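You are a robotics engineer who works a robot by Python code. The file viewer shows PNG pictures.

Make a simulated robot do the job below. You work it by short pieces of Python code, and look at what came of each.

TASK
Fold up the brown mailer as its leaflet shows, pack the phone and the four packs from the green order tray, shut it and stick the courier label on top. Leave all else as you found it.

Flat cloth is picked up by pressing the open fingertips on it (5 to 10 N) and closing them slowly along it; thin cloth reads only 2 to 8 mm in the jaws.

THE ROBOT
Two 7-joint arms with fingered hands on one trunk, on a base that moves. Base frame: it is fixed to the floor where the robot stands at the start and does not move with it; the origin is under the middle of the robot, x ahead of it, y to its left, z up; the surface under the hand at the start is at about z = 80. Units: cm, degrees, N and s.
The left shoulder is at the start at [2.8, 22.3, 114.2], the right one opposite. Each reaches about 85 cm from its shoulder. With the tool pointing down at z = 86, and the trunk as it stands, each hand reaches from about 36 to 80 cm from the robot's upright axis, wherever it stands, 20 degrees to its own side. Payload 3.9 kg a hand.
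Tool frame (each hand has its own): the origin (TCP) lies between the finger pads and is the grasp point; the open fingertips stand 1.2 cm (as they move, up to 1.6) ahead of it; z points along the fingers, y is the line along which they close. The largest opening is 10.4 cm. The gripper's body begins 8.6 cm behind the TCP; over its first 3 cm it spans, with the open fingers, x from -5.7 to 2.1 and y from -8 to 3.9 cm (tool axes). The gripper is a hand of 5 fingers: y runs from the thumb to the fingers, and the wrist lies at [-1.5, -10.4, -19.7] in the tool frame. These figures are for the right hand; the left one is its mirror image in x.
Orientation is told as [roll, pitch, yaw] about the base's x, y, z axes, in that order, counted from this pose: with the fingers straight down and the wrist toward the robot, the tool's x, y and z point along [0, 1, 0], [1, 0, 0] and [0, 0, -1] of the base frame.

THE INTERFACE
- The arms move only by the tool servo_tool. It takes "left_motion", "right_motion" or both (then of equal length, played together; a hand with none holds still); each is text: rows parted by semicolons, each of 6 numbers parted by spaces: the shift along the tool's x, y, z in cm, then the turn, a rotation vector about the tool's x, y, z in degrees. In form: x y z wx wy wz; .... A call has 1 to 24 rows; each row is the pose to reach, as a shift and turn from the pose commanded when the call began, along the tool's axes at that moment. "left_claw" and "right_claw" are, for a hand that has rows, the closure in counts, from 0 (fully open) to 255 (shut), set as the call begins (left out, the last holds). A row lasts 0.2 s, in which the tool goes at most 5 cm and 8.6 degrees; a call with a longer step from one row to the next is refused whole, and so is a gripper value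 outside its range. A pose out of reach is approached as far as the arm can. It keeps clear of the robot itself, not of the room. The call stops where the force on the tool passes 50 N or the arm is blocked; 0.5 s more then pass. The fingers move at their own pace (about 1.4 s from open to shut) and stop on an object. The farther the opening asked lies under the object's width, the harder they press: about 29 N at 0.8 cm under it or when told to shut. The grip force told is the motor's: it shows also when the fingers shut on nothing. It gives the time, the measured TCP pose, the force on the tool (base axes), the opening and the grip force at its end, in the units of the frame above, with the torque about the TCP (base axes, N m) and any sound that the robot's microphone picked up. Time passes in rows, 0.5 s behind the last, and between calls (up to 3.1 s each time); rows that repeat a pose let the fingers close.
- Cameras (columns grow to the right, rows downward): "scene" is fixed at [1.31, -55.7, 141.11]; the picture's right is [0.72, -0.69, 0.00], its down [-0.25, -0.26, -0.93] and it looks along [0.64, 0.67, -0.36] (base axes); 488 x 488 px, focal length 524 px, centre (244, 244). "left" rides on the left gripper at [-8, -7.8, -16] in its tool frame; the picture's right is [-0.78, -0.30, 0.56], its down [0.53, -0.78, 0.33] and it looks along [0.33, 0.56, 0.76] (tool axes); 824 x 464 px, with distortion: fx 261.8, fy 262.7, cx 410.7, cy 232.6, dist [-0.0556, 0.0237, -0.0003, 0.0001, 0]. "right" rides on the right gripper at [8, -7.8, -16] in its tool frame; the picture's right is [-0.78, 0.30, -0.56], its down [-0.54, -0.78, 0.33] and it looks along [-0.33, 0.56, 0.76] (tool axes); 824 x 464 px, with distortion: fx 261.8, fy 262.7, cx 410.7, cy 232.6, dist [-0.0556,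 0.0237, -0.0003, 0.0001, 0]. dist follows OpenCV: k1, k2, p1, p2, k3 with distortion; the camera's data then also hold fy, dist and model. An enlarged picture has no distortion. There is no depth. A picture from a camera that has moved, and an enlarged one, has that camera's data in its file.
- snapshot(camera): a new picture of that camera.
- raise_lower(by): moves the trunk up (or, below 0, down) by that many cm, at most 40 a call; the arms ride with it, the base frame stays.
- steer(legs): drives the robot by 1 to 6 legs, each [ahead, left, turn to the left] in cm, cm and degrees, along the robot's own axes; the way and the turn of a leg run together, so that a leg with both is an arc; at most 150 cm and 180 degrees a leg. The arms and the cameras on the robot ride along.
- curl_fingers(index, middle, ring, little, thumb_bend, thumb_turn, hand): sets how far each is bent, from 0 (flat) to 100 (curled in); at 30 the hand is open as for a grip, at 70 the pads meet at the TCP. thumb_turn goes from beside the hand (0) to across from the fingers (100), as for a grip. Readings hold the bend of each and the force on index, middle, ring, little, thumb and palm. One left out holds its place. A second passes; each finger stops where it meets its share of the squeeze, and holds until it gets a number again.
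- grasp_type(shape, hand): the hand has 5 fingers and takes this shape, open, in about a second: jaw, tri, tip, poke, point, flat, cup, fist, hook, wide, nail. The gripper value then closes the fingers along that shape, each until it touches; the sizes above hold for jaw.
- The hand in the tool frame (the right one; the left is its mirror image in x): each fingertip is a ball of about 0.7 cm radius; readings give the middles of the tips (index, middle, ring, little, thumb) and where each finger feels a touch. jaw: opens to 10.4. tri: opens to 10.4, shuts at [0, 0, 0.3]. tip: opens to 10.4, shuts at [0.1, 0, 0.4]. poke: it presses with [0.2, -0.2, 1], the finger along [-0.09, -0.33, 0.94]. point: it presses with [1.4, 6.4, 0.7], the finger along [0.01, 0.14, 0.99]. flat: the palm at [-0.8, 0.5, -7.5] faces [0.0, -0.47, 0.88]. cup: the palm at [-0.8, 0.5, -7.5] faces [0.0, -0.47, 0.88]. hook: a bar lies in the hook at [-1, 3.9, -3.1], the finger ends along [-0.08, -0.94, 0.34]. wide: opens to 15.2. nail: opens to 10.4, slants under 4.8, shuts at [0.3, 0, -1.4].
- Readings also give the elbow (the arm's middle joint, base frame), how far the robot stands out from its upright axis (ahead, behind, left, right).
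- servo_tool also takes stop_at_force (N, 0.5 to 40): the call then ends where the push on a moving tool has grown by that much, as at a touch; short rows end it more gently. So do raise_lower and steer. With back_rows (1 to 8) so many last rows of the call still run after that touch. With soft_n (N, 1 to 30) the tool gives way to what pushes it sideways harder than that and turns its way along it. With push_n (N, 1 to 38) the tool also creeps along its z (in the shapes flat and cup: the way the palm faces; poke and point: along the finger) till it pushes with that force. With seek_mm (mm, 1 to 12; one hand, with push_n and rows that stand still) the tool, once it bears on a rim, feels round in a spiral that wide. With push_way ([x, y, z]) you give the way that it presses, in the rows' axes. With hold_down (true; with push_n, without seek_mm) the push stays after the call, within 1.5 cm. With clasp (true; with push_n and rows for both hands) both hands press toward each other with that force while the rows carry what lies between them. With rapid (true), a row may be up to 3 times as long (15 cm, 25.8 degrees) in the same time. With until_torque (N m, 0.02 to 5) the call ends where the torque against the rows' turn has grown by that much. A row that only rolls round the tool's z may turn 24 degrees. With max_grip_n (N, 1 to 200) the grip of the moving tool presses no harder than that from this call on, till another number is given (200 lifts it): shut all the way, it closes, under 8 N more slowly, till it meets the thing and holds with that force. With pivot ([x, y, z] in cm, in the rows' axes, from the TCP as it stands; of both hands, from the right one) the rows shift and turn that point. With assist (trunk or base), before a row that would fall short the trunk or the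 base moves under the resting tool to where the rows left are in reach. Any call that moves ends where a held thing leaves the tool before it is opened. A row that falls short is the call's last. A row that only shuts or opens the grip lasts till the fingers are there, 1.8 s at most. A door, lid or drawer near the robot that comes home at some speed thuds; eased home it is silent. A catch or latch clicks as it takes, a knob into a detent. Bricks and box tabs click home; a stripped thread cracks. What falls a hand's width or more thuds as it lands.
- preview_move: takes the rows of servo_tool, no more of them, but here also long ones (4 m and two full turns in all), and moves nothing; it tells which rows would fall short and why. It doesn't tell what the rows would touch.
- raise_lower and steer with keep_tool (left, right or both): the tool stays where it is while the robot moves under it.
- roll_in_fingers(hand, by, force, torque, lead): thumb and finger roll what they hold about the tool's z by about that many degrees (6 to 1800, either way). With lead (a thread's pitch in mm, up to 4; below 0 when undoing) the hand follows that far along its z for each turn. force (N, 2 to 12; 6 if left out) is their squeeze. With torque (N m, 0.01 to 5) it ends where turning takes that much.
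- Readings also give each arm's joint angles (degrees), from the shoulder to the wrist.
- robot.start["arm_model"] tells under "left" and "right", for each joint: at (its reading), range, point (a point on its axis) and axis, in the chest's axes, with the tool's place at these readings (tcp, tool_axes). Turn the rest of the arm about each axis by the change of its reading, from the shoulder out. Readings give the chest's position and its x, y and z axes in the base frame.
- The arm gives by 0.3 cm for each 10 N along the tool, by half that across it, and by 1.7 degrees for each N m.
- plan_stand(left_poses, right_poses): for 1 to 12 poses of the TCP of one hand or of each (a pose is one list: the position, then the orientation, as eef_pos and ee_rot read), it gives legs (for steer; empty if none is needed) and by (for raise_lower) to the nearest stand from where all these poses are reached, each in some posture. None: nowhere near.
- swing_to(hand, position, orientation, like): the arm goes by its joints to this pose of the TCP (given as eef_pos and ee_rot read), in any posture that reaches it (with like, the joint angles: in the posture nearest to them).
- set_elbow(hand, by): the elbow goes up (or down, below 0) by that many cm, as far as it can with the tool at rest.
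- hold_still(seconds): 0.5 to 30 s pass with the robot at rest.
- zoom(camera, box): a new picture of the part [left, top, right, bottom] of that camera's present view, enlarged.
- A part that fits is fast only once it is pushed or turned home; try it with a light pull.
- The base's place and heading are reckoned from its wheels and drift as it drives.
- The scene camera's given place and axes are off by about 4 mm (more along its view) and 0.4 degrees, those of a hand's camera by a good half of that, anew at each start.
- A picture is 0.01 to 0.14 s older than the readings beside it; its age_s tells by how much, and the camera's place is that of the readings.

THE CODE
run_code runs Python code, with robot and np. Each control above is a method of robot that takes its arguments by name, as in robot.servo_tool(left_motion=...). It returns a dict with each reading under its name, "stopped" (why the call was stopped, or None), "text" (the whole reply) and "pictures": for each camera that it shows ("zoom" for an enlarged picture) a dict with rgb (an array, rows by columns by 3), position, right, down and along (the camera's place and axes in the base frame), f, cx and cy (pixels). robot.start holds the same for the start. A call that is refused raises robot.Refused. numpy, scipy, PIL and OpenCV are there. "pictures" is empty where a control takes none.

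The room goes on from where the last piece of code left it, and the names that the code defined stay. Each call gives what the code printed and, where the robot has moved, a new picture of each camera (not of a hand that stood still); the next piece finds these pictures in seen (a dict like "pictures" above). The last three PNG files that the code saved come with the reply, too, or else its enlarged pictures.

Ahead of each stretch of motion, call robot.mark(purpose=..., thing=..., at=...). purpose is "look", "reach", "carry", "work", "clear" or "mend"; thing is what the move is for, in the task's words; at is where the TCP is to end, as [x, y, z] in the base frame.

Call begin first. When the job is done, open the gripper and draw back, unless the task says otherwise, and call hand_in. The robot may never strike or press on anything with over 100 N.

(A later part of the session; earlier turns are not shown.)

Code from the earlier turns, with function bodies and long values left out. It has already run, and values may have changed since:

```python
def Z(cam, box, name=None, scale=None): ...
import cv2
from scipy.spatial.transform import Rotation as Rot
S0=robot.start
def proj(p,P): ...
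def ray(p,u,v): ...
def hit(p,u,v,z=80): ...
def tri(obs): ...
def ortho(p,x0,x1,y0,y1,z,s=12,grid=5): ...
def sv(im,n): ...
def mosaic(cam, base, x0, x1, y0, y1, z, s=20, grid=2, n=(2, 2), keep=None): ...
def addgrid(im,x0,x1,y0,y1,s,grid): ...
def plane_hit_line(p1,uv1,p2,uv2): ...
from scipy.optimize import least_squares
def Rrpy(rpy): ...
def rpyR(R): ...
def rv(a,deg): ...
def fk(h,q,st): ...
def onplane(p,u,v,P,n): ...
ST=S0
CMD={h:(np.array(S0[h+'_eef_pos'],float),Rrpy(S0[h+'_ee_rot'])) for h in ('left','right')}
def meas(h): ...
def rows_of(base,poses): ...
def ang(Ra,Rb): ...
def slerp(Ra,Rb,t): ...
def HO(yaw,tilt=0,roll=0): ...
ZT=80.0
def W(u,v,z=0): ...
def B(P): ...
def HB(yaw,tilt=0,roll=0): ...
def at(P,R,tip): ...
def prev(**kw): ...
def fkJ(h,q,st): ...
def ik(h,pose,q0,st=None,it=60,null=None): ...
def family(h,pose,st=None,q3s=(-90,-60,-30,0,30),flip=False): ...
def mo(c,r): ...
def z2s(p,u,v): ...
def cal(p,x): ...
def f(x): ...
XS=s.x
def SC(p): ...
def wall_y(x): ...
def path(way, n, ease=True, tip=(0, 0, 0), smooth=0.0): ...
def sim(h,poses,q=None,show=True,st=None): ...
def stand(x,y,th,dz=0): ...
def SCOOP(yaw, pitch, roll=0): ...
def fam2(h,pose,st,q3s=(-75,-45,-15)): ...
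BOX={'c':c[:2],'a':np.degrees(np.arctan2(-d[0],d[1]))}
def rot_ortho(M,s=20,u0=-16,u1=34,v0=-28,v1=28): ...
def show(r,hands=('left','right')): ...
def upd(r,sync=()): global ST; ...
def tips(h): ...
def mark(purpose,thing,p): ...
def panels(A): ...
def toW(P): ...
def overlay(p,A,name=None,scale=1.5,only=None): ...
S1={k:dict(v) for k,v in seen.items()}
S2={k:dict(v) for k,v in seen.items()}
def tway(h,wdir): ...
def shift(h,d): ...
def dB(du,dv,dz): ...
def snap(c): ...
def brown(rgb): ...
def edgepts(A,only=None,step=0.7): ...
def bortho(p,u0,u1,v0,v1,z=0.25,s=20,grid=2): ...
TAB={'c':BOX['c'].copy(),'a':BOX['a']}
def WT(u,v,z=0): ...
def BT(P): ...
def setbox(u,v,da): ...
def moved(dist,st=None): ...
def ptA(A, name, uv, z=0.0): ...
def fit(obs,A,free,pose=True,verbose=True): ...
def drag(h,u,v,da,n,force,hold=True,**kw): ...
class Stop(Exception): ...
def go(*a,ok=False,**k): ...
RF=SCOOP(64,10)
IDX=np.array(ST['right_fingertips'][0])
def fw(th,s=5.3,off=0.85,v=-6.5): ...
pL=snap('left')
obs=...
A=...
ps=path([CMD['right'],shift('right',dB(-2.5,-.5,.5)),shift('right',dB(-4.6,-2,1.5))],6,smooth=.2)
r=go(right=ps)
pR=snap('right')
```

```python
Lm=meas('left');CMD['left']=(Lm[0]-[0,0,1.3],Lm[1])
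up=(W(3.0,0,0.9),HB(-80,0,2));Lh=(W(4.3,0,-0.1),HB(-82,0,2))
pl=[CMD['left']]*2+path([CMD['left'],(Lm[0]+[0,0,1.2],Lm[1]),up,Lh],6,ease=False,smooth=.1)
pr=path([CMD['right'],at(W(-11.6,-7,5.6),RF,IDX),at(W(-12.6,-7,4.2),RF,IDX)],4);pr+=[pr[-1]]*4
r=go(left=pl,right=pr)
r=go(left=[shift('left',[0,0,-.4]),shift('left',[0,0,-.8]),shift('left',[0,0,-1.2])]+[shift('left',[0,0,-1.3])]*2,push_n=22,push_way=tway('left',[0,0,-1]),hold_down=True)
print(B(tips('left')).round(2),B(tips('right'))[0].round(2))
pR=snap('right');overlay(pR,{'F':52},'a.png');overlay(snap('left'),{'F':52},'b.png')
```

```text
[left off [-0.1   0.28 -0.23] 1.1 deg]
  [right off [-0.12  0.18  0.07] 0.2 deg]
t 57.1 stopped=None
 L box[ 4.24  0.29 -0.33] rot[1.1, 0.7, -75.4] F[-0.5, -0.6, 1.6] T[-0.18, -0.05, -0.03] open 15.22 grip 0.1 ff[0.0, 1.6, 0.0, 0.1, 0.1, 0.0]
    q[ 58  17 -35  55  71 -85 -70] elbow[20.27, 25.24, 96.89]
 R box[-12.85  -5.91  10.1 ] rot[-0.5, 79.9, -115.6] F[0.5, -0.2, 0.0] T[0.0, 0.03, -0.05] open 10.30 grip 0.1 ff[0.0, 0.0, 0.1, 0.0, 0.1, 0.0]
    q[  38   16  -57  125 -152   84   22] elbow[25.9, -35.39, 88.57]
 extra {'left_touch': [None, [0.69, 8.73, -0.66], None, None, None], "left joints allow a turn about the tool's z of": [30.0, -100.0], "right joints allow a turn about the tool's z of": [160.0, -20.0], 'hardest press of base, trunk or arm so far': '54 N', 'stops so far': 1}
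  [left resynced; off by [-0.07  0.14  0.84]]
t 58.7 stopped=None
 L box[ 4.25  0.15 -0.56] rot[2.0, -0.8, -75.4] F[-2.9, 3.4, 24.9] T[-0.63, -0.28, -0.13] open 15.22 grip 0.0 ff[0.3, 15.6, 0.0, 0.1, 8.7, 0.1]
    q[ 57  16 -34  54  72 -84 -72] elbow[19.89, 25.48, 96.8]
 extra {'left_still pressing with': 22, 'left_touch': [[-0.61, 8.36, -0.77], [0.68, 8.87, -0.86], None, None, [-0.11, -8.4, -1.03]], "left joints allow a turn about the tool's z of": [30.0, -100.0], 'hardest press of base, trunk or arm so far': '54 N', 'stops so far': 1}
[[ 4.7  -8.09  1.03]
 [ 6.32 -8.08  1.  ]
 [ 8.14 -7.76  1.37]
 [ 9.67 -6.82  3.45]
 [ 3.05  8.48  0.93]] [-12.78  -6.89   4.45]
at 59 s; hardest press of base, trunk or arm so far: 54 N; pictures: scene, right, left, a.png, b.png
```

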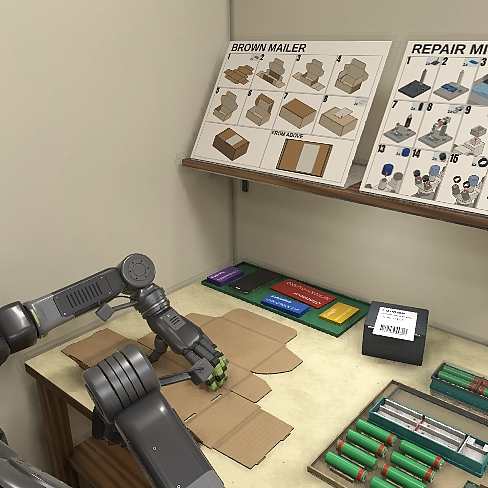

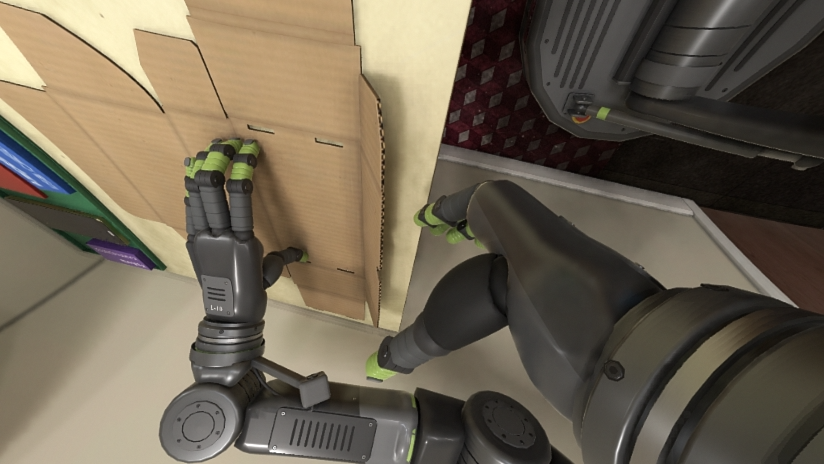

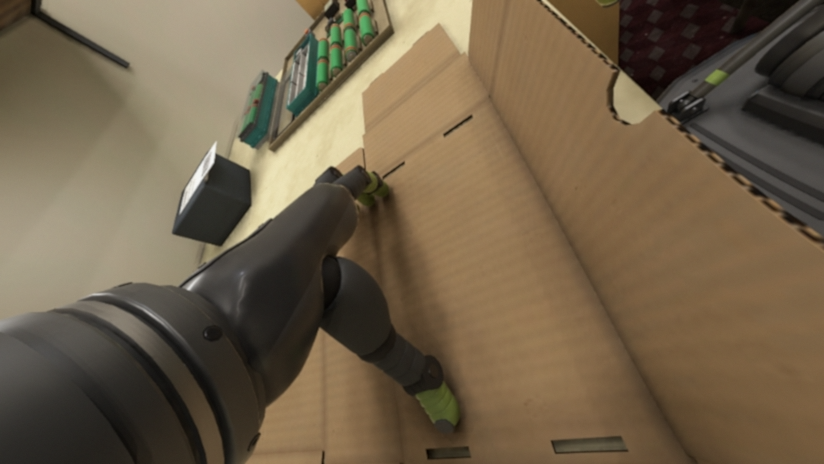

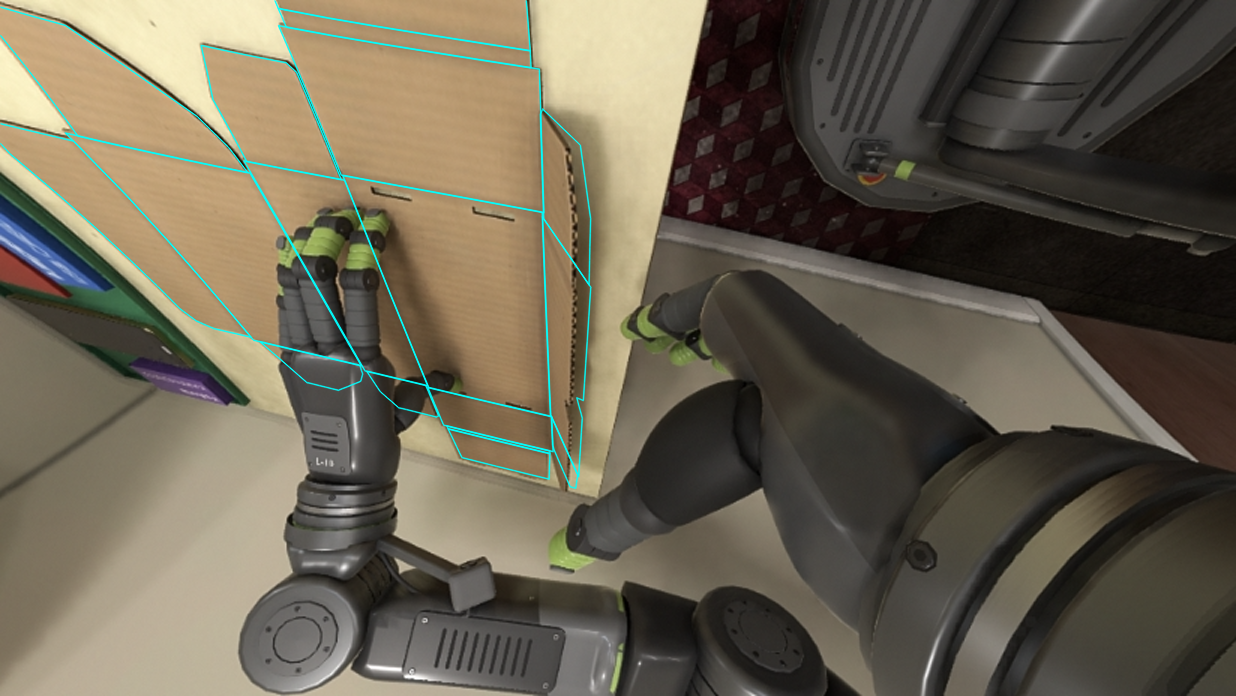

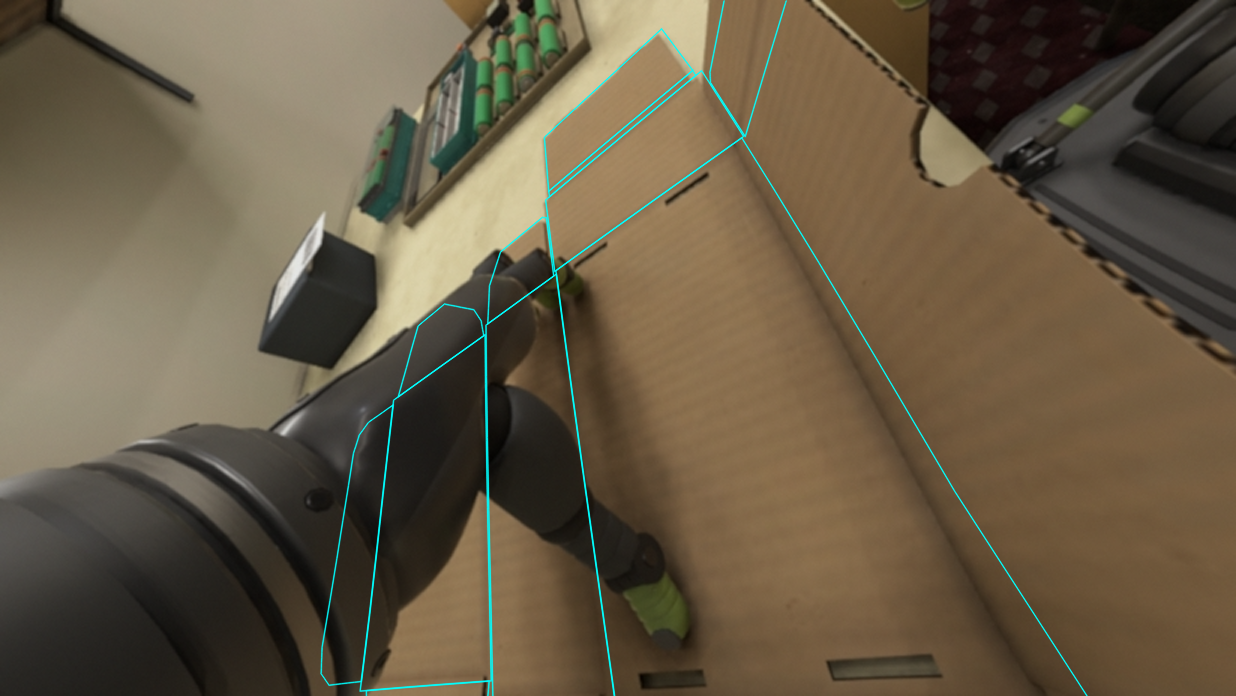

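```python
A=fit([(pR,'base',(3.37,-10.13),(261,129)),(pR,'base',(-3.37,-10.13),(329,143)),(pR,'eFR',(-11.65,-16.45),(379,99)),(pR,'SR',(-6.55,-17.95),(360.5,45.5)),(pR,'eBR',(11.65,-16.45),(135,29.5))],{'F':60},['F'])
IDX=np.array(ST['right_fingertips'][0])
way=[CMD['right']]+[at(fw(t,s,v=-6),RF,IDX) for t,s in ((62,5.4),(78,5.4),(94,5.4),(110,5.5),(126,5.5))]
pr=path(way,10,ease=False)
mark('work','brown mailer',at(fw(160,5.6,.9,-6),RF,IDX)[0])
r=go(right=pr,quiet=True);print(r['right_finger forces'])
pr=[at(fw(t,5.6,.9,v=-6),RF,IDX) for t in (132,138,144,150,155,160)]
r=go(right=pr,stop_at_force=5);show(r,['left']);print(B(tips('right')).round(2))
pR=snap('right');overlay(pR,{'F':157},'a.png');overlay(snap('left'),{'F':157},'b.png')
```

```text
box at [-3.29  0.79] turn 1.1 {'F': np.float64(58.3)} res [0.05 0.09 0.06 0.1  0.06]
[3.9, 0.1, 0.0, 0.0, 0.0, 0.0]
  [right resynced; off by [-1.54 -0.07  1.46]]
t 62.8 stopped=stopped in row 5 (right hand): the force on the tool changed by as much as was asked; the commanded pose now lies on the row's line, as far along as the tool got
 R box[-3.21 -5.   10.  ] rot[-4.4, 79.5, -119.4] F[-2.8, -0.2, 2.3] T[-0.04, 0.21, -0.05] open 10.29 grip 0.0 ff[3.7, 0.0, 0.1, 0.0, 0.0, 0.0]
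    q[  46   14  -52  106 -141   76   12] elbow[29.06, -34.15, 91.42]
 extra {'left_still pressing with': 22, 'left_touch': [None, [0.66, 8.86, -0.67], None, None, [-0.05, -8.42, -0.99]], 'right_touch': [[1.07, 6.31, 0.67], None, None, None, None], "right joints allow a turn about the tool's z of": [160.0, -30.0], 'hardest press of base, trunk or arm so far': '54 N', 'stops so far': 1, 'stopped in row 5 (right hand)': "the force on the tool changed by as much as was asked; the commanded pose now lies on the row's line, as far along as the tool got"}
t 62.8 stopped=stopped in row 5 (right hand): the force on the tool changed by as much as was asked; the commanded pose now lies on the row's line, as far along as the tool got
 L box[ 4.17  0.14 -0.62] rot[2.0, -1.0, -75.5] F[-3.0, 2.6, 22.3] T[-0.8, -0.32, -0.14] open 15.16 grip 0.1 ff[0.0, 15.8, 0.1, 0.1, 6.6, 0.0]
    q[ 57  16 -34  54  72 -84 -72] elbow[20.01, 25.0, 96.62]
 extra {'left_still pressing with': 22, 'left_touch': [None, [0.66, 8.86, -0.67], None, None, [-0.05, -8.42, -0.99]], 'right_touch': [[1.07, 6.31, 0.67], None, None, None, None], "right joints allow a turn about the tool's z of": [160.0, -30.0], 'hardest press of base, trunk or arm so far': '54 N', 'stops so far': 1, 'stopped in row 5 (right hand)': "the force on the tool changed by as much as was asked; the commanded pose now lies on the row's line, as far along as the tool got"}
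[[-2.98 -5.8   4.51]
 [-4.58 -4.93  4.14]
 [-6.19 -4.45  4.23]
 [-8.48 -5.17  4.84]
 [-2.52 -3.93 15.8 ]]
at 63 s; hardest press of base, trunk or arm so far: 54 N; pictures: scene, right, a.png, b.png
```

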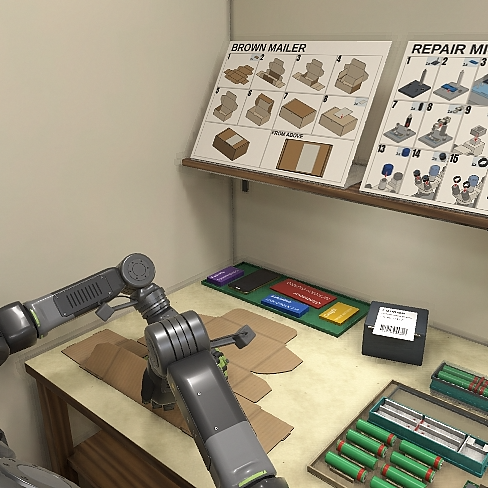

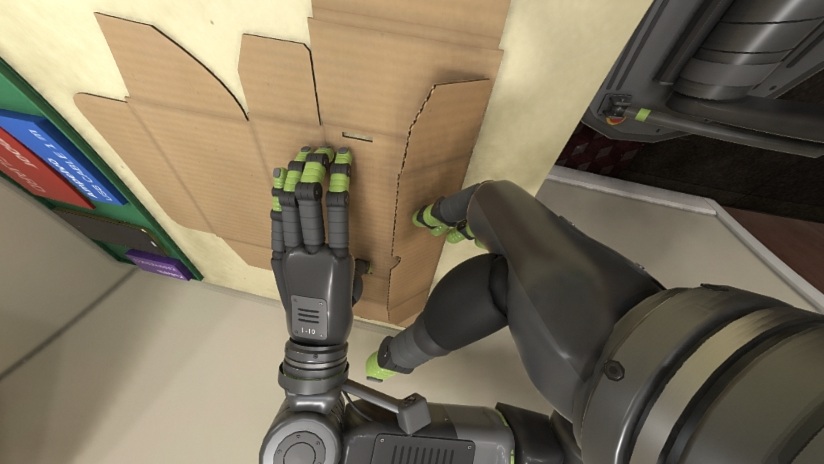

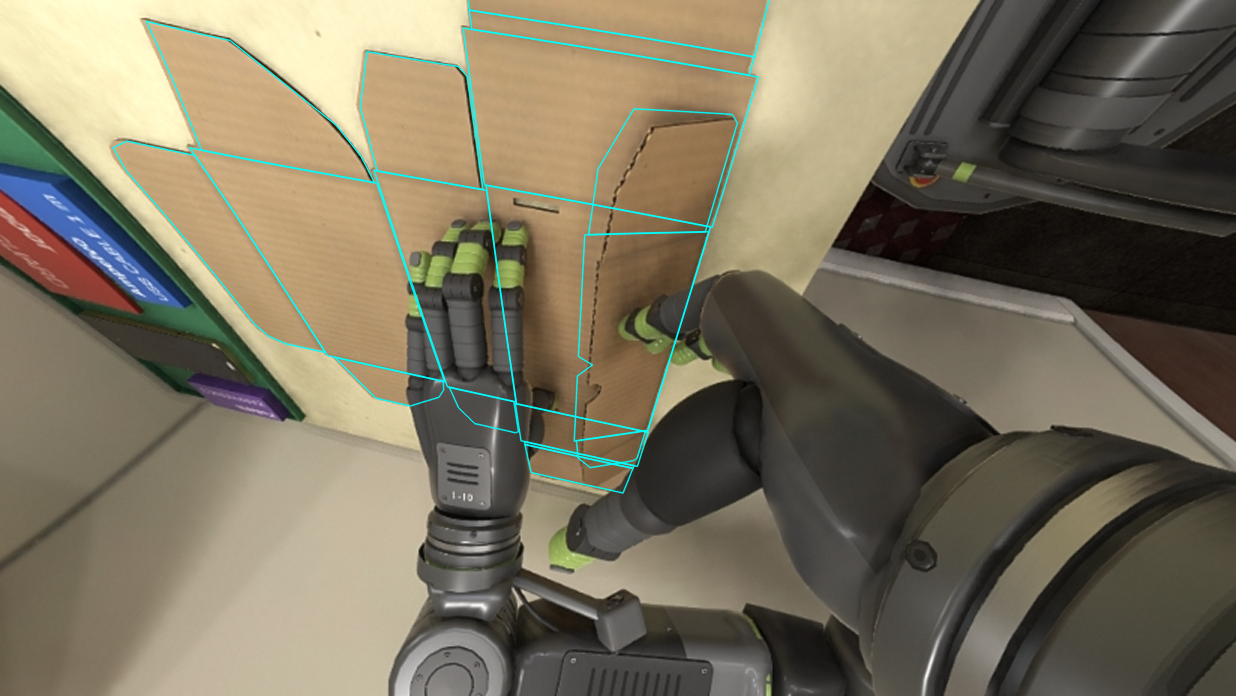

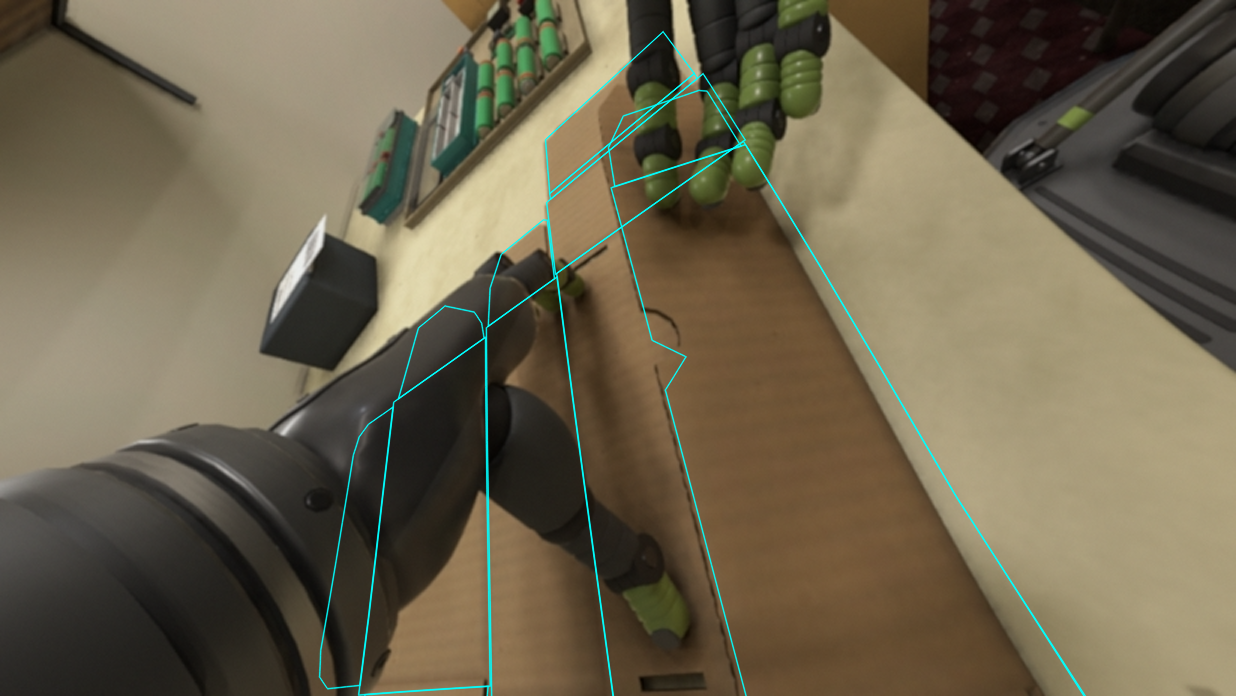

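```python
A=fit([(pR,'base',(3.37,-10.13),(357,137)),(pR,'eFR',(-11.65,-16.45),(434,85)),(pR,'SR',(-6.55,-17.95),(504,50.5)),(pR,'eBR',(11.65,-16.45),(242.5,33.5)),(pR,'dR',(23,-15.85),(95,12))],{'F':135},['F'])
for t in (1,2,3):
    r=upd(robot.hold_still(seconds=t));print(r['t'],r['right_finger forces'],r['right_mean force'],B(tips('right'))[0].round(2))
```

```text
box at [-3.13  0.82] turn 0.9 {'F': np.float64(135.1)} res [0.05 0.11 0.09 0.02 0.03]
63.8 [3.6, 0.0, 0.0, 0.2, 0.0, 0.1] [-3.38, -0.38, 2.48] [-3.04 -5.96  4.63]
65.8 [4.3, 0.0, 0.1, 0.0, 0.0, 0.1] [-1.87, -0.13, 4.61] [-3.03 -5.94  4.59]
68.8 [5.0, 0.0, 0.0, 0.0, 0.0, 0.1] [-2.4, -0.42, 4.19] [-3.04 -6.02  4.53]
at 69 s; hardest press of base, trunk or arm so far: 54 N; pictures: scene, right
```

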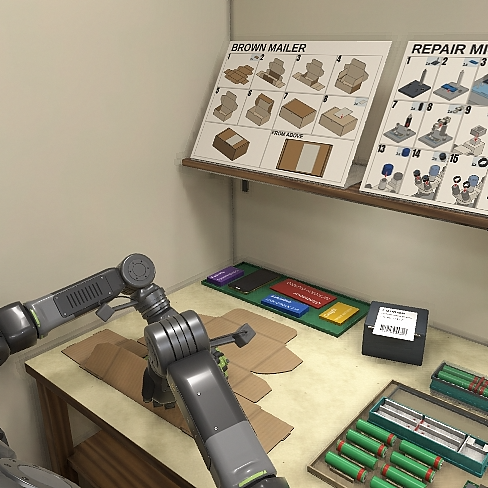

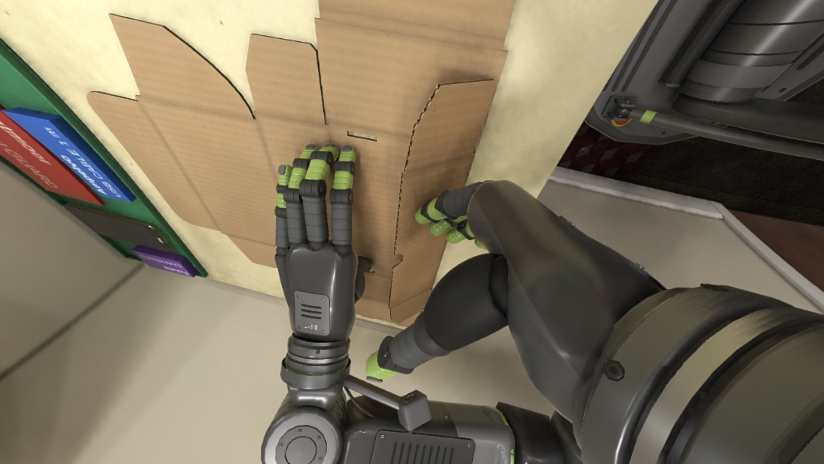

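```python
Lm=meas('left');CMD['left']=(Lm[0]-[0,0,1.4],Lm[1]);CMD['right']=meas('right')
Lpin=(W(-7.9,2.8,5.4),HB(0,13))
wl=[CMD['left'],(Lm[0]+[0,0,1.5],Lm[1]),(W(2.5,1.5,5),HB(-68,2)),(W(-3,2.8,8.5),HB(-30,8)),(W(-7.2,2.8,7),HB(-5,12)),Lpin]
pl=[CMD['left']]*5+path(wl,19,smooth=.5)
RB=SCOOP(88,0)
wr=[CMD['right'],at(W(-6,-6.5,5.6),RF,IDX),at(W(-9.8,-8,5.6),RF,IDX),at(W(-11,-16,8),SCOOP(68,10),IDX),at(W(-3,-21,8),SCOOP(78,6),IDX),at(W(11,-20.5,4),SCOOP(86,2),IDX),at(W(14.2,-19.6,2.0),RB,IDX)]
pr=path(wr[:3],5,ease=False)+path(wr[2:],19,smooth=.6)
ol=sim('left',pl);orr=sim('right',pr)
print('lift');o=sim('left',[(Lpin[0]+[0,0,z],Lpin[1]) for z in (3,6,9)],ol[-1][0])
print(prev(left=pl,right=pr))
```

```text
l 0 [ 57.  15. -35.  51.  72. -82. -75.] err 0.0 elbow [20. 24. 97.] wrist [50. 24. 98.] wall 17.0
  l 4 [ 57.  15. -35.  51.  72. -82. -75.] err 0.0 elbow [20. 24. 97.] wrist [50. 24. 98.] wall 17.0
  l 8 [ 55.  21. -32.  66.  71. -85. -58.] err 0.0 elbow [18. 27. 96.] wrist [ 47.  25. 103.] wall 14.3
  l 12 [ 46.  28. -27.  89.  64. -79. -30.] err 0.0 elbow [13. 30. 94.] wrist [ 40.  25. 105.] wall 10.9
  l 16 [ 36.  32. -23. 109.  47. -77.  -0.] err 0.0 elbow [ 8. 31. 91.] wrist [ 33.  22. 106.] wall 9.5
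  l 20 [ 26.  30. -23. 123.  25. -81.  21.] err 0.0 elbow [ 4. 29. 88.] wrist [ 27.  18. 105.] wall 10.9
  l 23 [ 20.  27. -24. 126.  11. -82.  30.] err 0.0 elbow [ 2. 27. 86.] wrist [ 25.  15. 102.] wall 12.7
  r 0 [  46.   15.  -52.  109. -143.   77.   13.] err 0.0 elbow [ 28. -34.  91.] wrist [ 35.  -8. 105.] 
  r 4 [  41.   18.  -53.  121. -146.   82.   19.] err 0.0 elbow [ 27. -36.  90.] wrist [ 30. -10. 105.] 
  r 8 [  41.   29.  -47.  128. -132.   80.   11.] err 0.0 elbow [ 27. -43.  92.] wrist [ 31. -17. 107.] 
  r 12 [  41.   40.  -39.  118. -109.   71.  -14.] err 0.0 elbow [ 26. -48.  95.] wrist [ 39. -24. 107.] 
  r 16 [ 47.  36. -38.  93. -96.  71. -41.] err 0.0 elbow [ 29. -46.  95.] wrist [ 50. -26. 104.] 
  r 20 [ 57.  25. -38.  62. -90.  75. -64.] err 0.0 elbow [ 32. -39.  97.] wrist [ 59. -25. 101.] 
  r 23 [ 64.  17. -38.  39. -88.  77. -80.] err 0.0 elbow [ 35. -34. 100.] wrist [ 63. -25.  98.] 
lift
  l 0 [ 24.  27. -24. 128.  14. -88.  30.] err 0.0 elbow [ 4. 28. 87.] wrist [ 25.  15. 105.] wall 12.6
  l 1 [ 28.  26. -23. 130.  16. -93.  30.] err 0.0 elbow [ 6. 28. 88.] wrist [ 25.  15. 108.] wall 12.6
  l 2 [ 33.  25. -22. 131.  19. -99.  29.] err 0.0 elbow [ 9. 28. 89.] wrist [ 25.  15. 111.] wall 12.8
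every row is in reach
left fingertips at the last pose, as now bent (base frame): [[47.4, 15.3, 88.9], [47.3, 17.0, 89.0], [47.1, 18.7, 89.3], [45.9, 20.2, 91.2], [31.1, 14.2, 85.7]]
right fingertips at the last pose, as now bent (base frame): [[64.1, -4.8, 81.4], [62.4, -4.8, 81.4], [60.7, -5.3, 81.4], [59.3, -7.3, 81.6], [63.5, -4.9, 93.2]]
at 69 s; hardest press of base, trunk or arm so far: 54 N; pictures: scene
```

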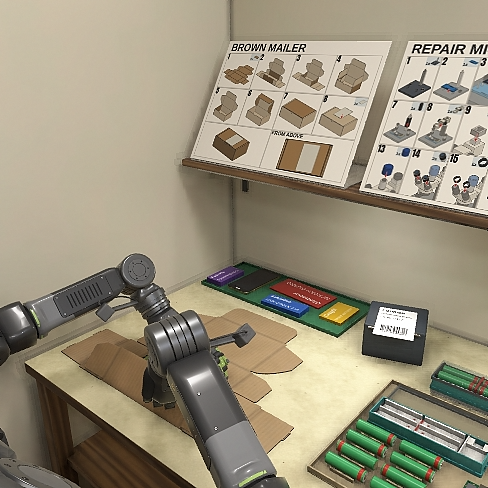

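```python
wl=[CMD['left'],(Lm[0]+[0,0,1.5],Lm[1]),(W(2.5,1.5,6),HB(-68,2)),(W(-3,2.8,9.5),HB(-30,8)),(W(-7.2,2.8,7.5),HB(-5,12)),Lpin]
pl=[CMD['left']]*5+path(wl,19,smooth=.5)
wr=[CMD['right'],at(W(-6,-6.5,5.6),RF,IDX),at(W(-9.8,-7.5,6),RF,IDX),at(W(-9.5,-11,10),SCOOP(64,12),IDX),at(W(1,-16,9.5),SCOOP(70,10),IDX),at(W(12,-19.5,4.5),SCOOP(84,3),IDX),at(W(14.4,-19.6,2.1),RB,IDX)]
pr=path(wr[:3],5,ease=False)+path(wr[2:],19,smooth=.6)
def clear_r(o): 
    return min(np.hypot(max(BT(x[2][3])[1]+64,0),max(x[2][3][2]-89.6,0)) for x in o)
def clear_l(o): return min(wall_y(x[2][3][0])-x[2][3][1] for x in o)
orr=sim('right',pr,show=False);ol=sim('left',pl,show=False);print(clear_r(orr),clear_l(ol));print(prev(left=pl,right=pr).split('\n')[0])
assert clear_r(orr)>9.5 and clear_l(ol)>8.5
mark('reach','brown mailer',Lpin[0])
r=go(left=pl,right=pr)
pR=snap('right');pL=snap('left');overlay(pR,{'F':74},'a.png');overlay(pL,{'F':74},'b.png')
```

```text
13.02353221125448 9.387389279692613
every row is in reach
  [left off [ 0.2  -0.    0.58] 2.2 deg]
  [right off [ 0.16 -0.15 -0.28] 0.4 deg]
t 74.7 stopped=None
 L box[-7.71  2.78  5.98] rot[1.7, -11.6, 5.8] F[0.2, 0.5, 0.2] T[0.01, 0.02, 0.02] open 15.16 grip 0.1 ff[0.1, 0.0, 0.0, 0.0, 0.0, 0.0]
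    q[ 22  28 -26 127  12 -86  31] elbow[3.51, 27.91, 86.67]
 R box[ 13.91 -20.07   7.5 ] rot[-74.4, 89.9, -160.6] F[0.0, 0.6, 0.8] T[0.02, 0.0, 0.04] open 10.31 grip 0.0 ff[0.0, 0.1, 0.0, 0.1, 0.0, 0.1]
    q[ 62  17 -36  41 -90  77 -78] elbow[34.44, -34.44, 99.28]
 extra {"left joints allow a turn about the tool's z of": [240.0, -70.0], "right joints allow a turn about the tool's z of": [10.0, -80.0], 'hardest press of base, trunk or arm so far': '54 N', 'stops so far': 1}
at 75 s; hardest press of base, trunk or arm so far: 54 N; pictures: scene, right, left, a.png, b.png
```

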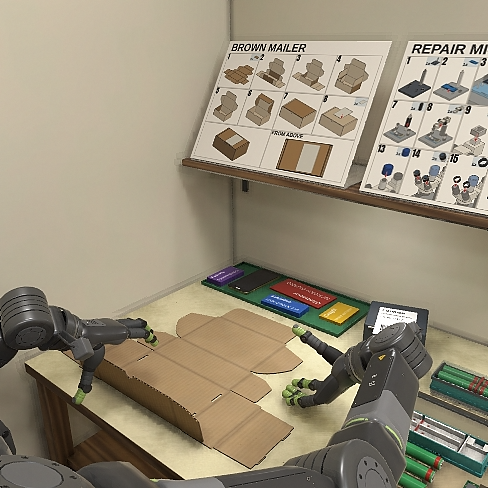

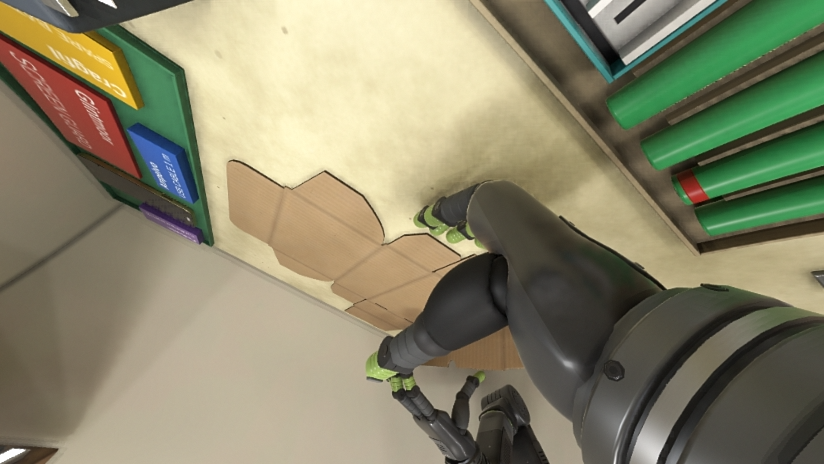

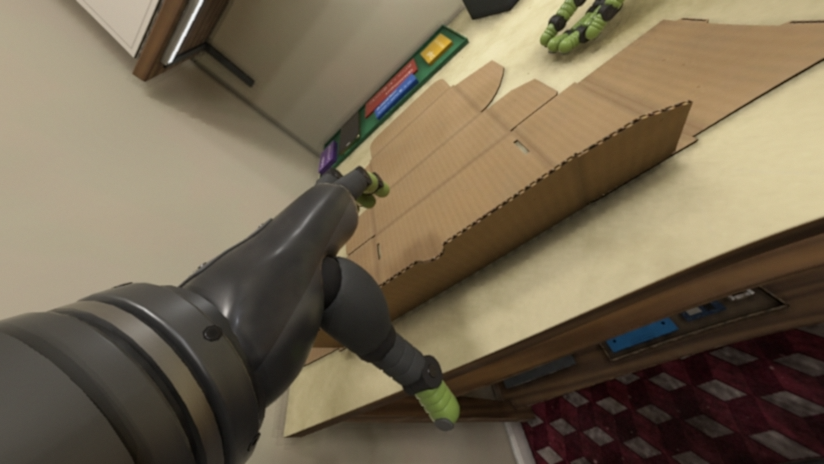

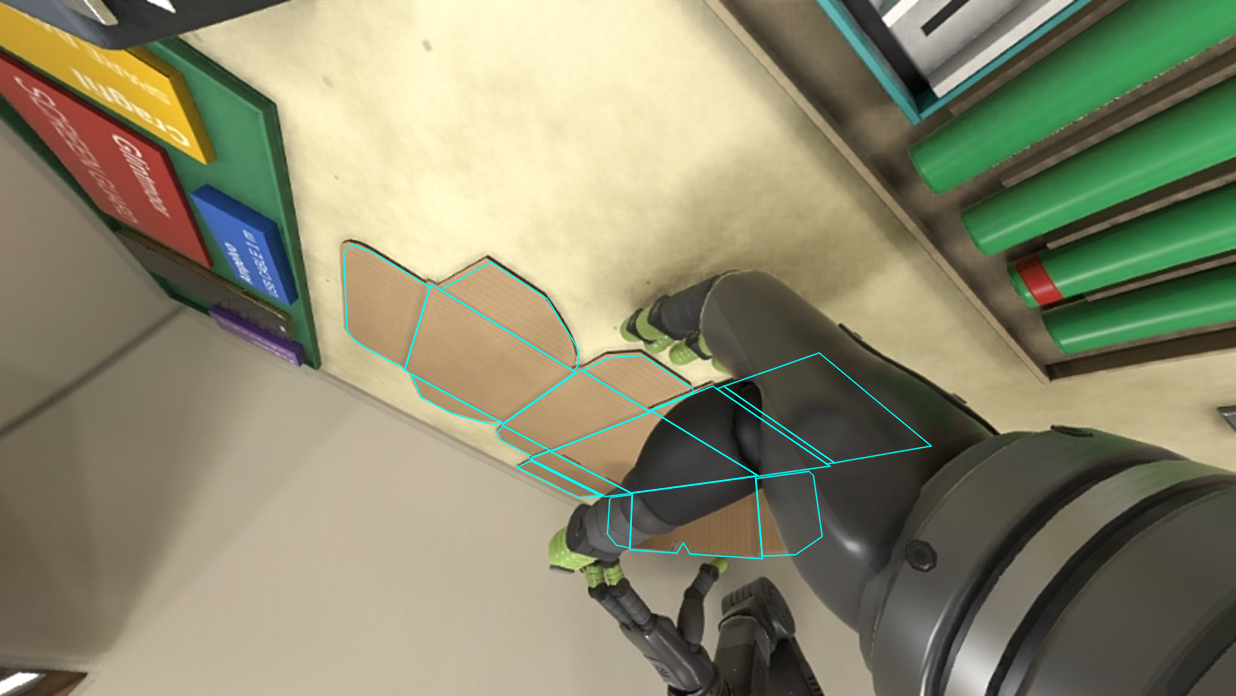

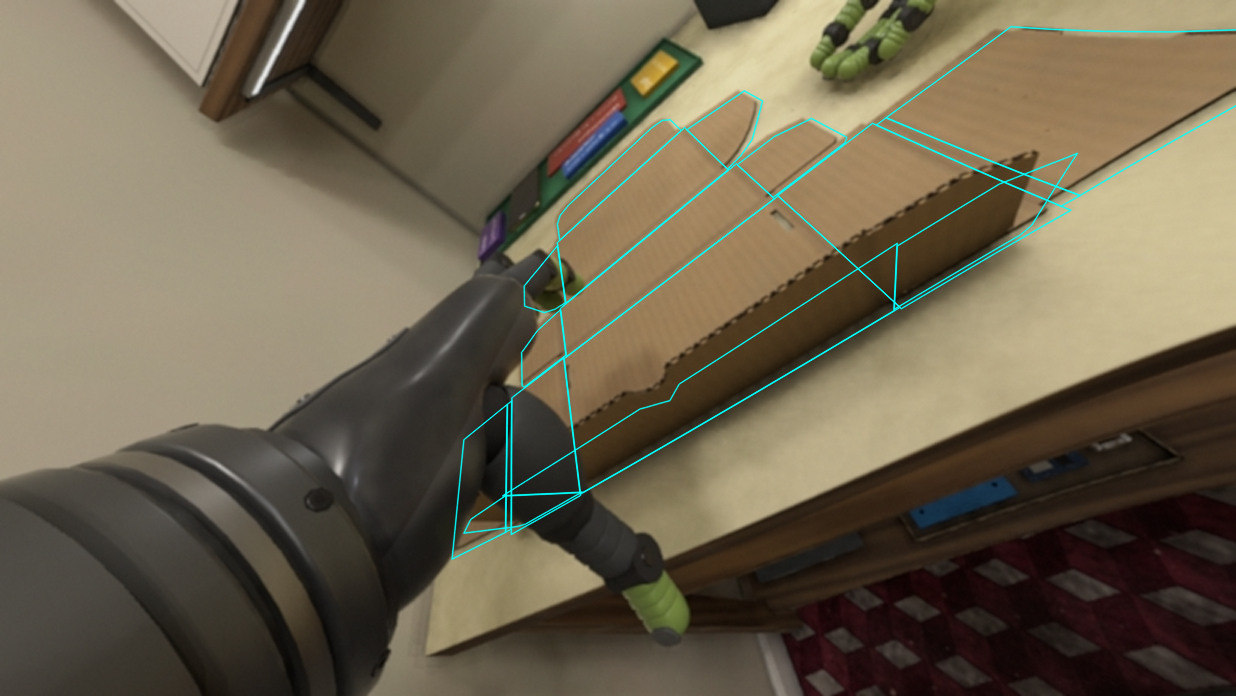

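```python
VIEWS=[('left',0,S0['pictures']['left']),('right',0,S0['pictures']['right']),('left',1,S1['left']),('right',1,S1['right']),('left',2,S2['left']),('right',2,S2['right']),('left',3,pL),('right',3,pR)]
STAND=3
_snap=snap
def snap(c):
    p=_snap(c)
    if c!='scene': VIEWS.append((c,STAND,p))
    return p
def resync(*hs):
    for h in hs: CMD[h]=meas(h)
resync('left','right')
pS=SC(Z('scene',[50,300,310,480]));overlay(pS,{'F':80},'a.png',2)
c0=(BOX['c'].copy(),BOX['a'])
A=fit([(pL,'base',(3.37,-10.13),(521.3,146.7)),(pL,'SR',(-6.55,-17.95),(697,140)),(pL,'eFR',(-11.65,-16.45),(691,101)),(pL,'F',(-13.45,-1.07),(444,242)),(pL,'IR',(5.85,-25.5),(663,20)),(pL,'dR',(23,-15.85),(492,60)),(pL,'base',(3.37,10.13),(378.7,251))],{'F':80},['F'])
print(c0,BOX)
```

```text
box at [-2.48  1.16] turn 0.8 {'F': np.float64(78.0)} res [0.04 0.09 0.12 0.22 0.02 0.13 0.08]
(array([47.70915344, 13.33367914]), np.float64(6.149372086047161)) {'c': array([48.3239548 , 13.72722174]), 'a': np.float64(6.015397081402635)}
at 75 s; hardest press of base, trunk or arm so far: 54 N; pictures: a.png
```

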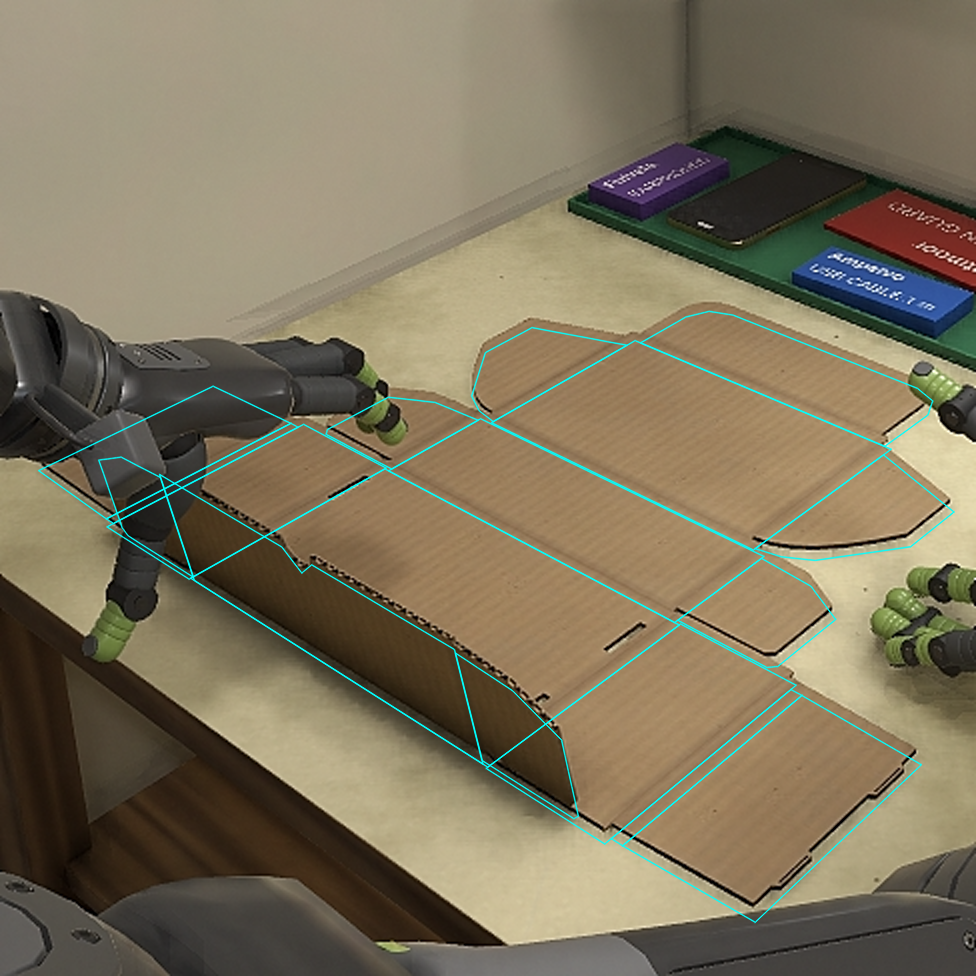

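```python
from scipy.ndimage import map_coordinates
half=[(-13.45,1.1),(-13.45,10.5),(-13.25,10.5),(-13.0,13.9),(-11.65,16.45),(-7.06,16.45),None,(-6.55,16.9),(-6.55,17.95),None,(-6.15,18.2),(-5.85,25.5),(-4.6,25.5),None,(-2,25.5),(2,25.5),None,(4.6,25.5),(5.85,25.5),(6.15,18.2),None,(7.06,16.45),(11.65,16.45),(13.0,13.9),(13.2,12),None,(15.6,13.33),(18.95,15.85),(23,15.85),(25.15,9.72),None,(26.1,9.27),(30,9.27),None,(32.3,6.8),(32.3,0)]
def outline(front=True):
    P=[];N=[]
    for s in (1,-1):
        for a,b in zip(half[:-1],half[1:]):
            if a is None or b is None: continue
            if not front and min(a[0],b[0])<-6.6: continue
            a=np.array(a);b=np.array(b);L=np.linalg.norm(b-a)
            if L<0.8: continue
            t=(b-a)/L;n=np.array([-t[1],t[0]])
            for d in np.arange(.4,L-.3,.7): P.append((a+t*d)*[1,s]);N.append(n*[1,s])
    return np.array(P),np.array(N)
def place(P,pose,z,sc=1):
    a=np.radians(pose[2]);Rm=np.array([[np.cos(a),-np.sin(a)],[np.sin(a),np.cos(a)]]);return np.c_[(P*sc)@Rm.T+pose[:2],ZT+np.broadcast_to(z,len(P))]
def detect(p,pose,front,rad=0.9):
    P,N=outline(front);Wp=place(P,pose,0);Wn=place(P+N,pose,0)-Wp
    z=np.where(((np.array(p['position'])-Wp)*Wn).sum(1)>0,0.0,0.26)
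    img=cv2.GaussianBlur(p['rgb'].astype(np.float32),(0,0),.6);h,w=img.shape[:2];ds=np.linspace(-rad-.5,rad+.5,85);out=[]
    for i in range(len(P)):
        uv=proj(p,place(P[i]+ds[:,None]*N[i],pose,z[i]))
        if uv.min()<2 or uv[:,0].max()>w-3 or uv[:,1].max()>h-3 or np.linalg.norm(uv[0]-uv[-1])<9: continue
        c=np.stack([map_coordinates(img[...,k],[uv[:,1],uv[:,0]],order=1) for k in range(3)],1);s=c.sum(1)+1
        rg=(c[:,0]-c[:,1])/s;gb=(c[:,1]-c[:,2])/s
        if not(rg[0]>.045 and abs(rg[-1]-.012)<.02 and .04<gb[-1]<.13 and c[-1,1]>110): continue
        g=np.gradient(c[:,1]);k=np.argmax(g[8:-8])+8
        if c[min(k+10,84),1]-c[max(k-10,0),1]<15: continue
        wv=np.clip(g[k-4:k+5]-g[k]*.4,0,None);kk=(wv*np.arange(k-4,k+5)).sum()/wv.sum()
        out.append((P[i],N[i],z[i],np.array([np.interp(kk,range(85),uv[:,0]),np.interp(kk,range(85),uv[:,1])])))
    return out
def camfix(p,x):  # x: rotvec(deg) and shift in the camera's own axes
    C=np.array([p['right'],p['down'],p['along']]).T;Cn=C@Rot.from_rotvec(np.radians(x[:3])).as_matrix()
    return {**p,'right':Cn[:,0],'down':Cn[:,1],'along':Cn[:,2],'position':np.array(p['position'])+C@x[3:]}
def rays(p,uv):
    fy=p.get('fy',p['f'])
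    if 'dist' in p:
        K=np.array([[p['f'],0,p['cx']],[0,fy,p['cy']],[0,0,1]]);xy=cv2.undistortPointsIter(uv[:,None,:].astype(float),K,np.array(p['dist'],float),None,None,(3,50,1e-9))[:,0]
    else: xy=(uv-[p['cx'],p['cy']])/[p['f'],fy]
    return np.c_[xy,np.ones(len(xy))]
def edge_res(p,D,pose,sc=1):
    P,N,z,r=D;C=np.array([p['right'],p['down'],p['along']]);d=r@C;o=np.array(p['position'])
    X=o+d*((ZT+z-o[2])/d[:,2])[:,None];Wp=place(P,pose,z,sc);Wn=place(P+N,pose,z,sc)-Wp
    return ((X-Wp)*Wn).sum(1)*np.minimum(1,-d[:,2]/np.linalg.norm(d,axis=1)*1.5)
def pack(p,dt): return (np.array([d[0] for d in dt]),np.array([d[1] for d in dt]),np.array([d[2] for d in dt]),rays(p,np.array([d[3] for d in dt])))
pose0=np.r_[TAB['c'],TAB['a']];pose3=np.r_[48.0,13.5,6.1]
DS=[]
for c,s,p in VIEWS:
    dt=detect(p,pose0 if s<3 else pose3,s<3);print(c,s,len(dt));DS.append(pack(p,dt) if len(dt)>8 else None)
nv=len(VIEWS)
def fcal(x):
    res=[]
    for i,((c,s,p),D) in enumerate(zip(VIEWS,DS)):
        if D is None: continue
        q=camfix(camfix(p,x[:6] if c=='left' else x[6:12]),x[25+6*i:31+6*i]);pose=(pose0 if s<3 else pose3)+x[12+3*s:15+3*s]
        res.append(edge_res(q,D,pose,1+x[24])/0.08)
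    pri=np.r_[x[:12]/.28,(x[15:18]-x[12:15])/.2,(x[18:21]-x[15:18])/.2,x[24]/.01,x[25:]/np.tile([.12]*3+[.07]*3,nv)]
    r=np.concatenate(res);r=np.sign(r)*np.sqrt(2*(np.sqrt(1+r*r)-1));return np.r_[r,pri]
s=least_squares(fcal,np.zeros(25+6*nv)+1e-4);x=s.x
print('L',x[:6].round(2),'R',x[6:12].round(2),'poses',x[12:24].round(2),'scale',x[24].round(4),'rms',np.sqrt(np.mean(s.fun**2)).round(2))
cov=np.linalg.inv(s.jac.T@s.jac);print(np.sqrt(np.diag(cov))[:25].round(2))
```

```text
left 0 106
right 0 93
left 1 119
right 1 132
left 2 74
right 2 114
left 3 54
right 3 82
L [-0.26  0.04  0.12  0.1   0.09 -0.31] R [-0.07 -0.14  0.05 -0.14  0.18  0.33] poses [-0.5  -0.03 -0.02 -0.46 -0.09 -0.05 -0.36 -0.17  0.01 -0.02  0.15  0.06] scale 0.002 rms 0.53
[0.1  0.09 0.1  0.13 0.09 0.13 0.08 0.08 0.11 0.1  0.09 0.12 0.11 0.13
 0.13 0.1  0.12 0.12 0.12 0.12 0.13 0.12 0.11 0.13 0.  ]
at 75 s; hardest press of base, trunk or arm so far: 54 N; pictures: none, as the robot has not moved
```

```python
CAL={'left':x[:6].copy(),'right':x[6:12].copy()};pose3=pose3+x[21:24];BOX['c']=pose3[:2].copy();BOX['a']=pose3[2]
raw=Z('scene',[50,300,310,480]);dt=detect(SC(raw),pose3,False,1.2);D=pack(raw,dt);print(len(dt))
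tL=tips('left');tR=tips('right')
tp=[(tL[4],(103/2,645/2)),(tL[0],(391/2,429/2)),(tR[0],(920/2,580/2)),(tR[4],(926/2,379/2))]
def fs(x):
    q=cal(raw,x);return np.r_[edge_res(q,D,pose3)/.1,np.concatenate([(proj(q,P)-uv)/q['f']*100/.12 for P,uv in tp]),x[:3]/.4,x[3:]/.6]
s=least_squares(fs,XS,loss='soft_l1');XS=s.x;print(XS.round(2),s.fun[-14:].round(1))
def snap(c):
    p=robot.snapshot(camera=c)['pictures'][c]
    if c=='scene': return SC(p)
    VIEWS.append((c,STAND,p));return camfix(p,CAL[c])
def ZC(c,box,name=None,scale=None):
    p=Z(c,box,name,scale)
    return SC(p) if c=='scene' else camfix(p,CAL[c])
A={'F':78}
t=np.radians(78);Lpin=(W(-6.45-5.2*np.cos(t),3.0,.13+5.2*np.sin(t)),HB(0,11))
mark('reach','brown mailer',Lpin[0])
pl=path([CMD['left'],Lpin],3);pl+=[pl[-1]]*6
r=go(left=pl,left_claw=255,max_grip_n=12);print(r['left_fingertips'])
overlay(snap('left'),A,'a.png');overlay(ZC('scene',[50,300,310,480]),A,'b.png',2)
```

```text
108
[-0.02  0.38 -0.64  0.28  0.01 -0.2 ] [ 0.1 -2.9 -0.2 -0.7  0.4  0.3 -0.4 -0.2 -0.1  0.9 -1.6  0.5  0.  -0.3]
  [left off [-0.13 -0.09 -0.17] 0.2 deg]
t 77.0 stopped=None
 L box[-7.67  2.92  5.05] rot[0.2, -11.1, 6.1] F[0.1, 0.4, 0.1] T[0.04, 0.0, 0.0] open 9.24 grip 0.2 ff[0.1, 0.0, 0.0, 0.1, 0.1, 0.1]
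    q[ 22  28 -25 126  13 -84  31] elbow[2.9, 27.89, 86.98]
 extra {'left_mean force': [-0.32, 0.2, -0.12], 'right_mean force': [-0.21, 0.11, 0.01], "left joints allow a turn about the tool's z of": [230.0, -70.0], 'hardest press of base, trunk or arm so far': '54 N', 'stops so far': 1}
[[-0.6, 5.14, 0.51], [1.09, 4.96, 0.4], [2.72, 4.77, -0.02], [4.31, 4.62, -1.37], [0.02, -5.56, 0.33]]
at 78 s; hardest press of base, trunk or arm so far: 54 N; pictures: scene, left, a.png, b.png
```

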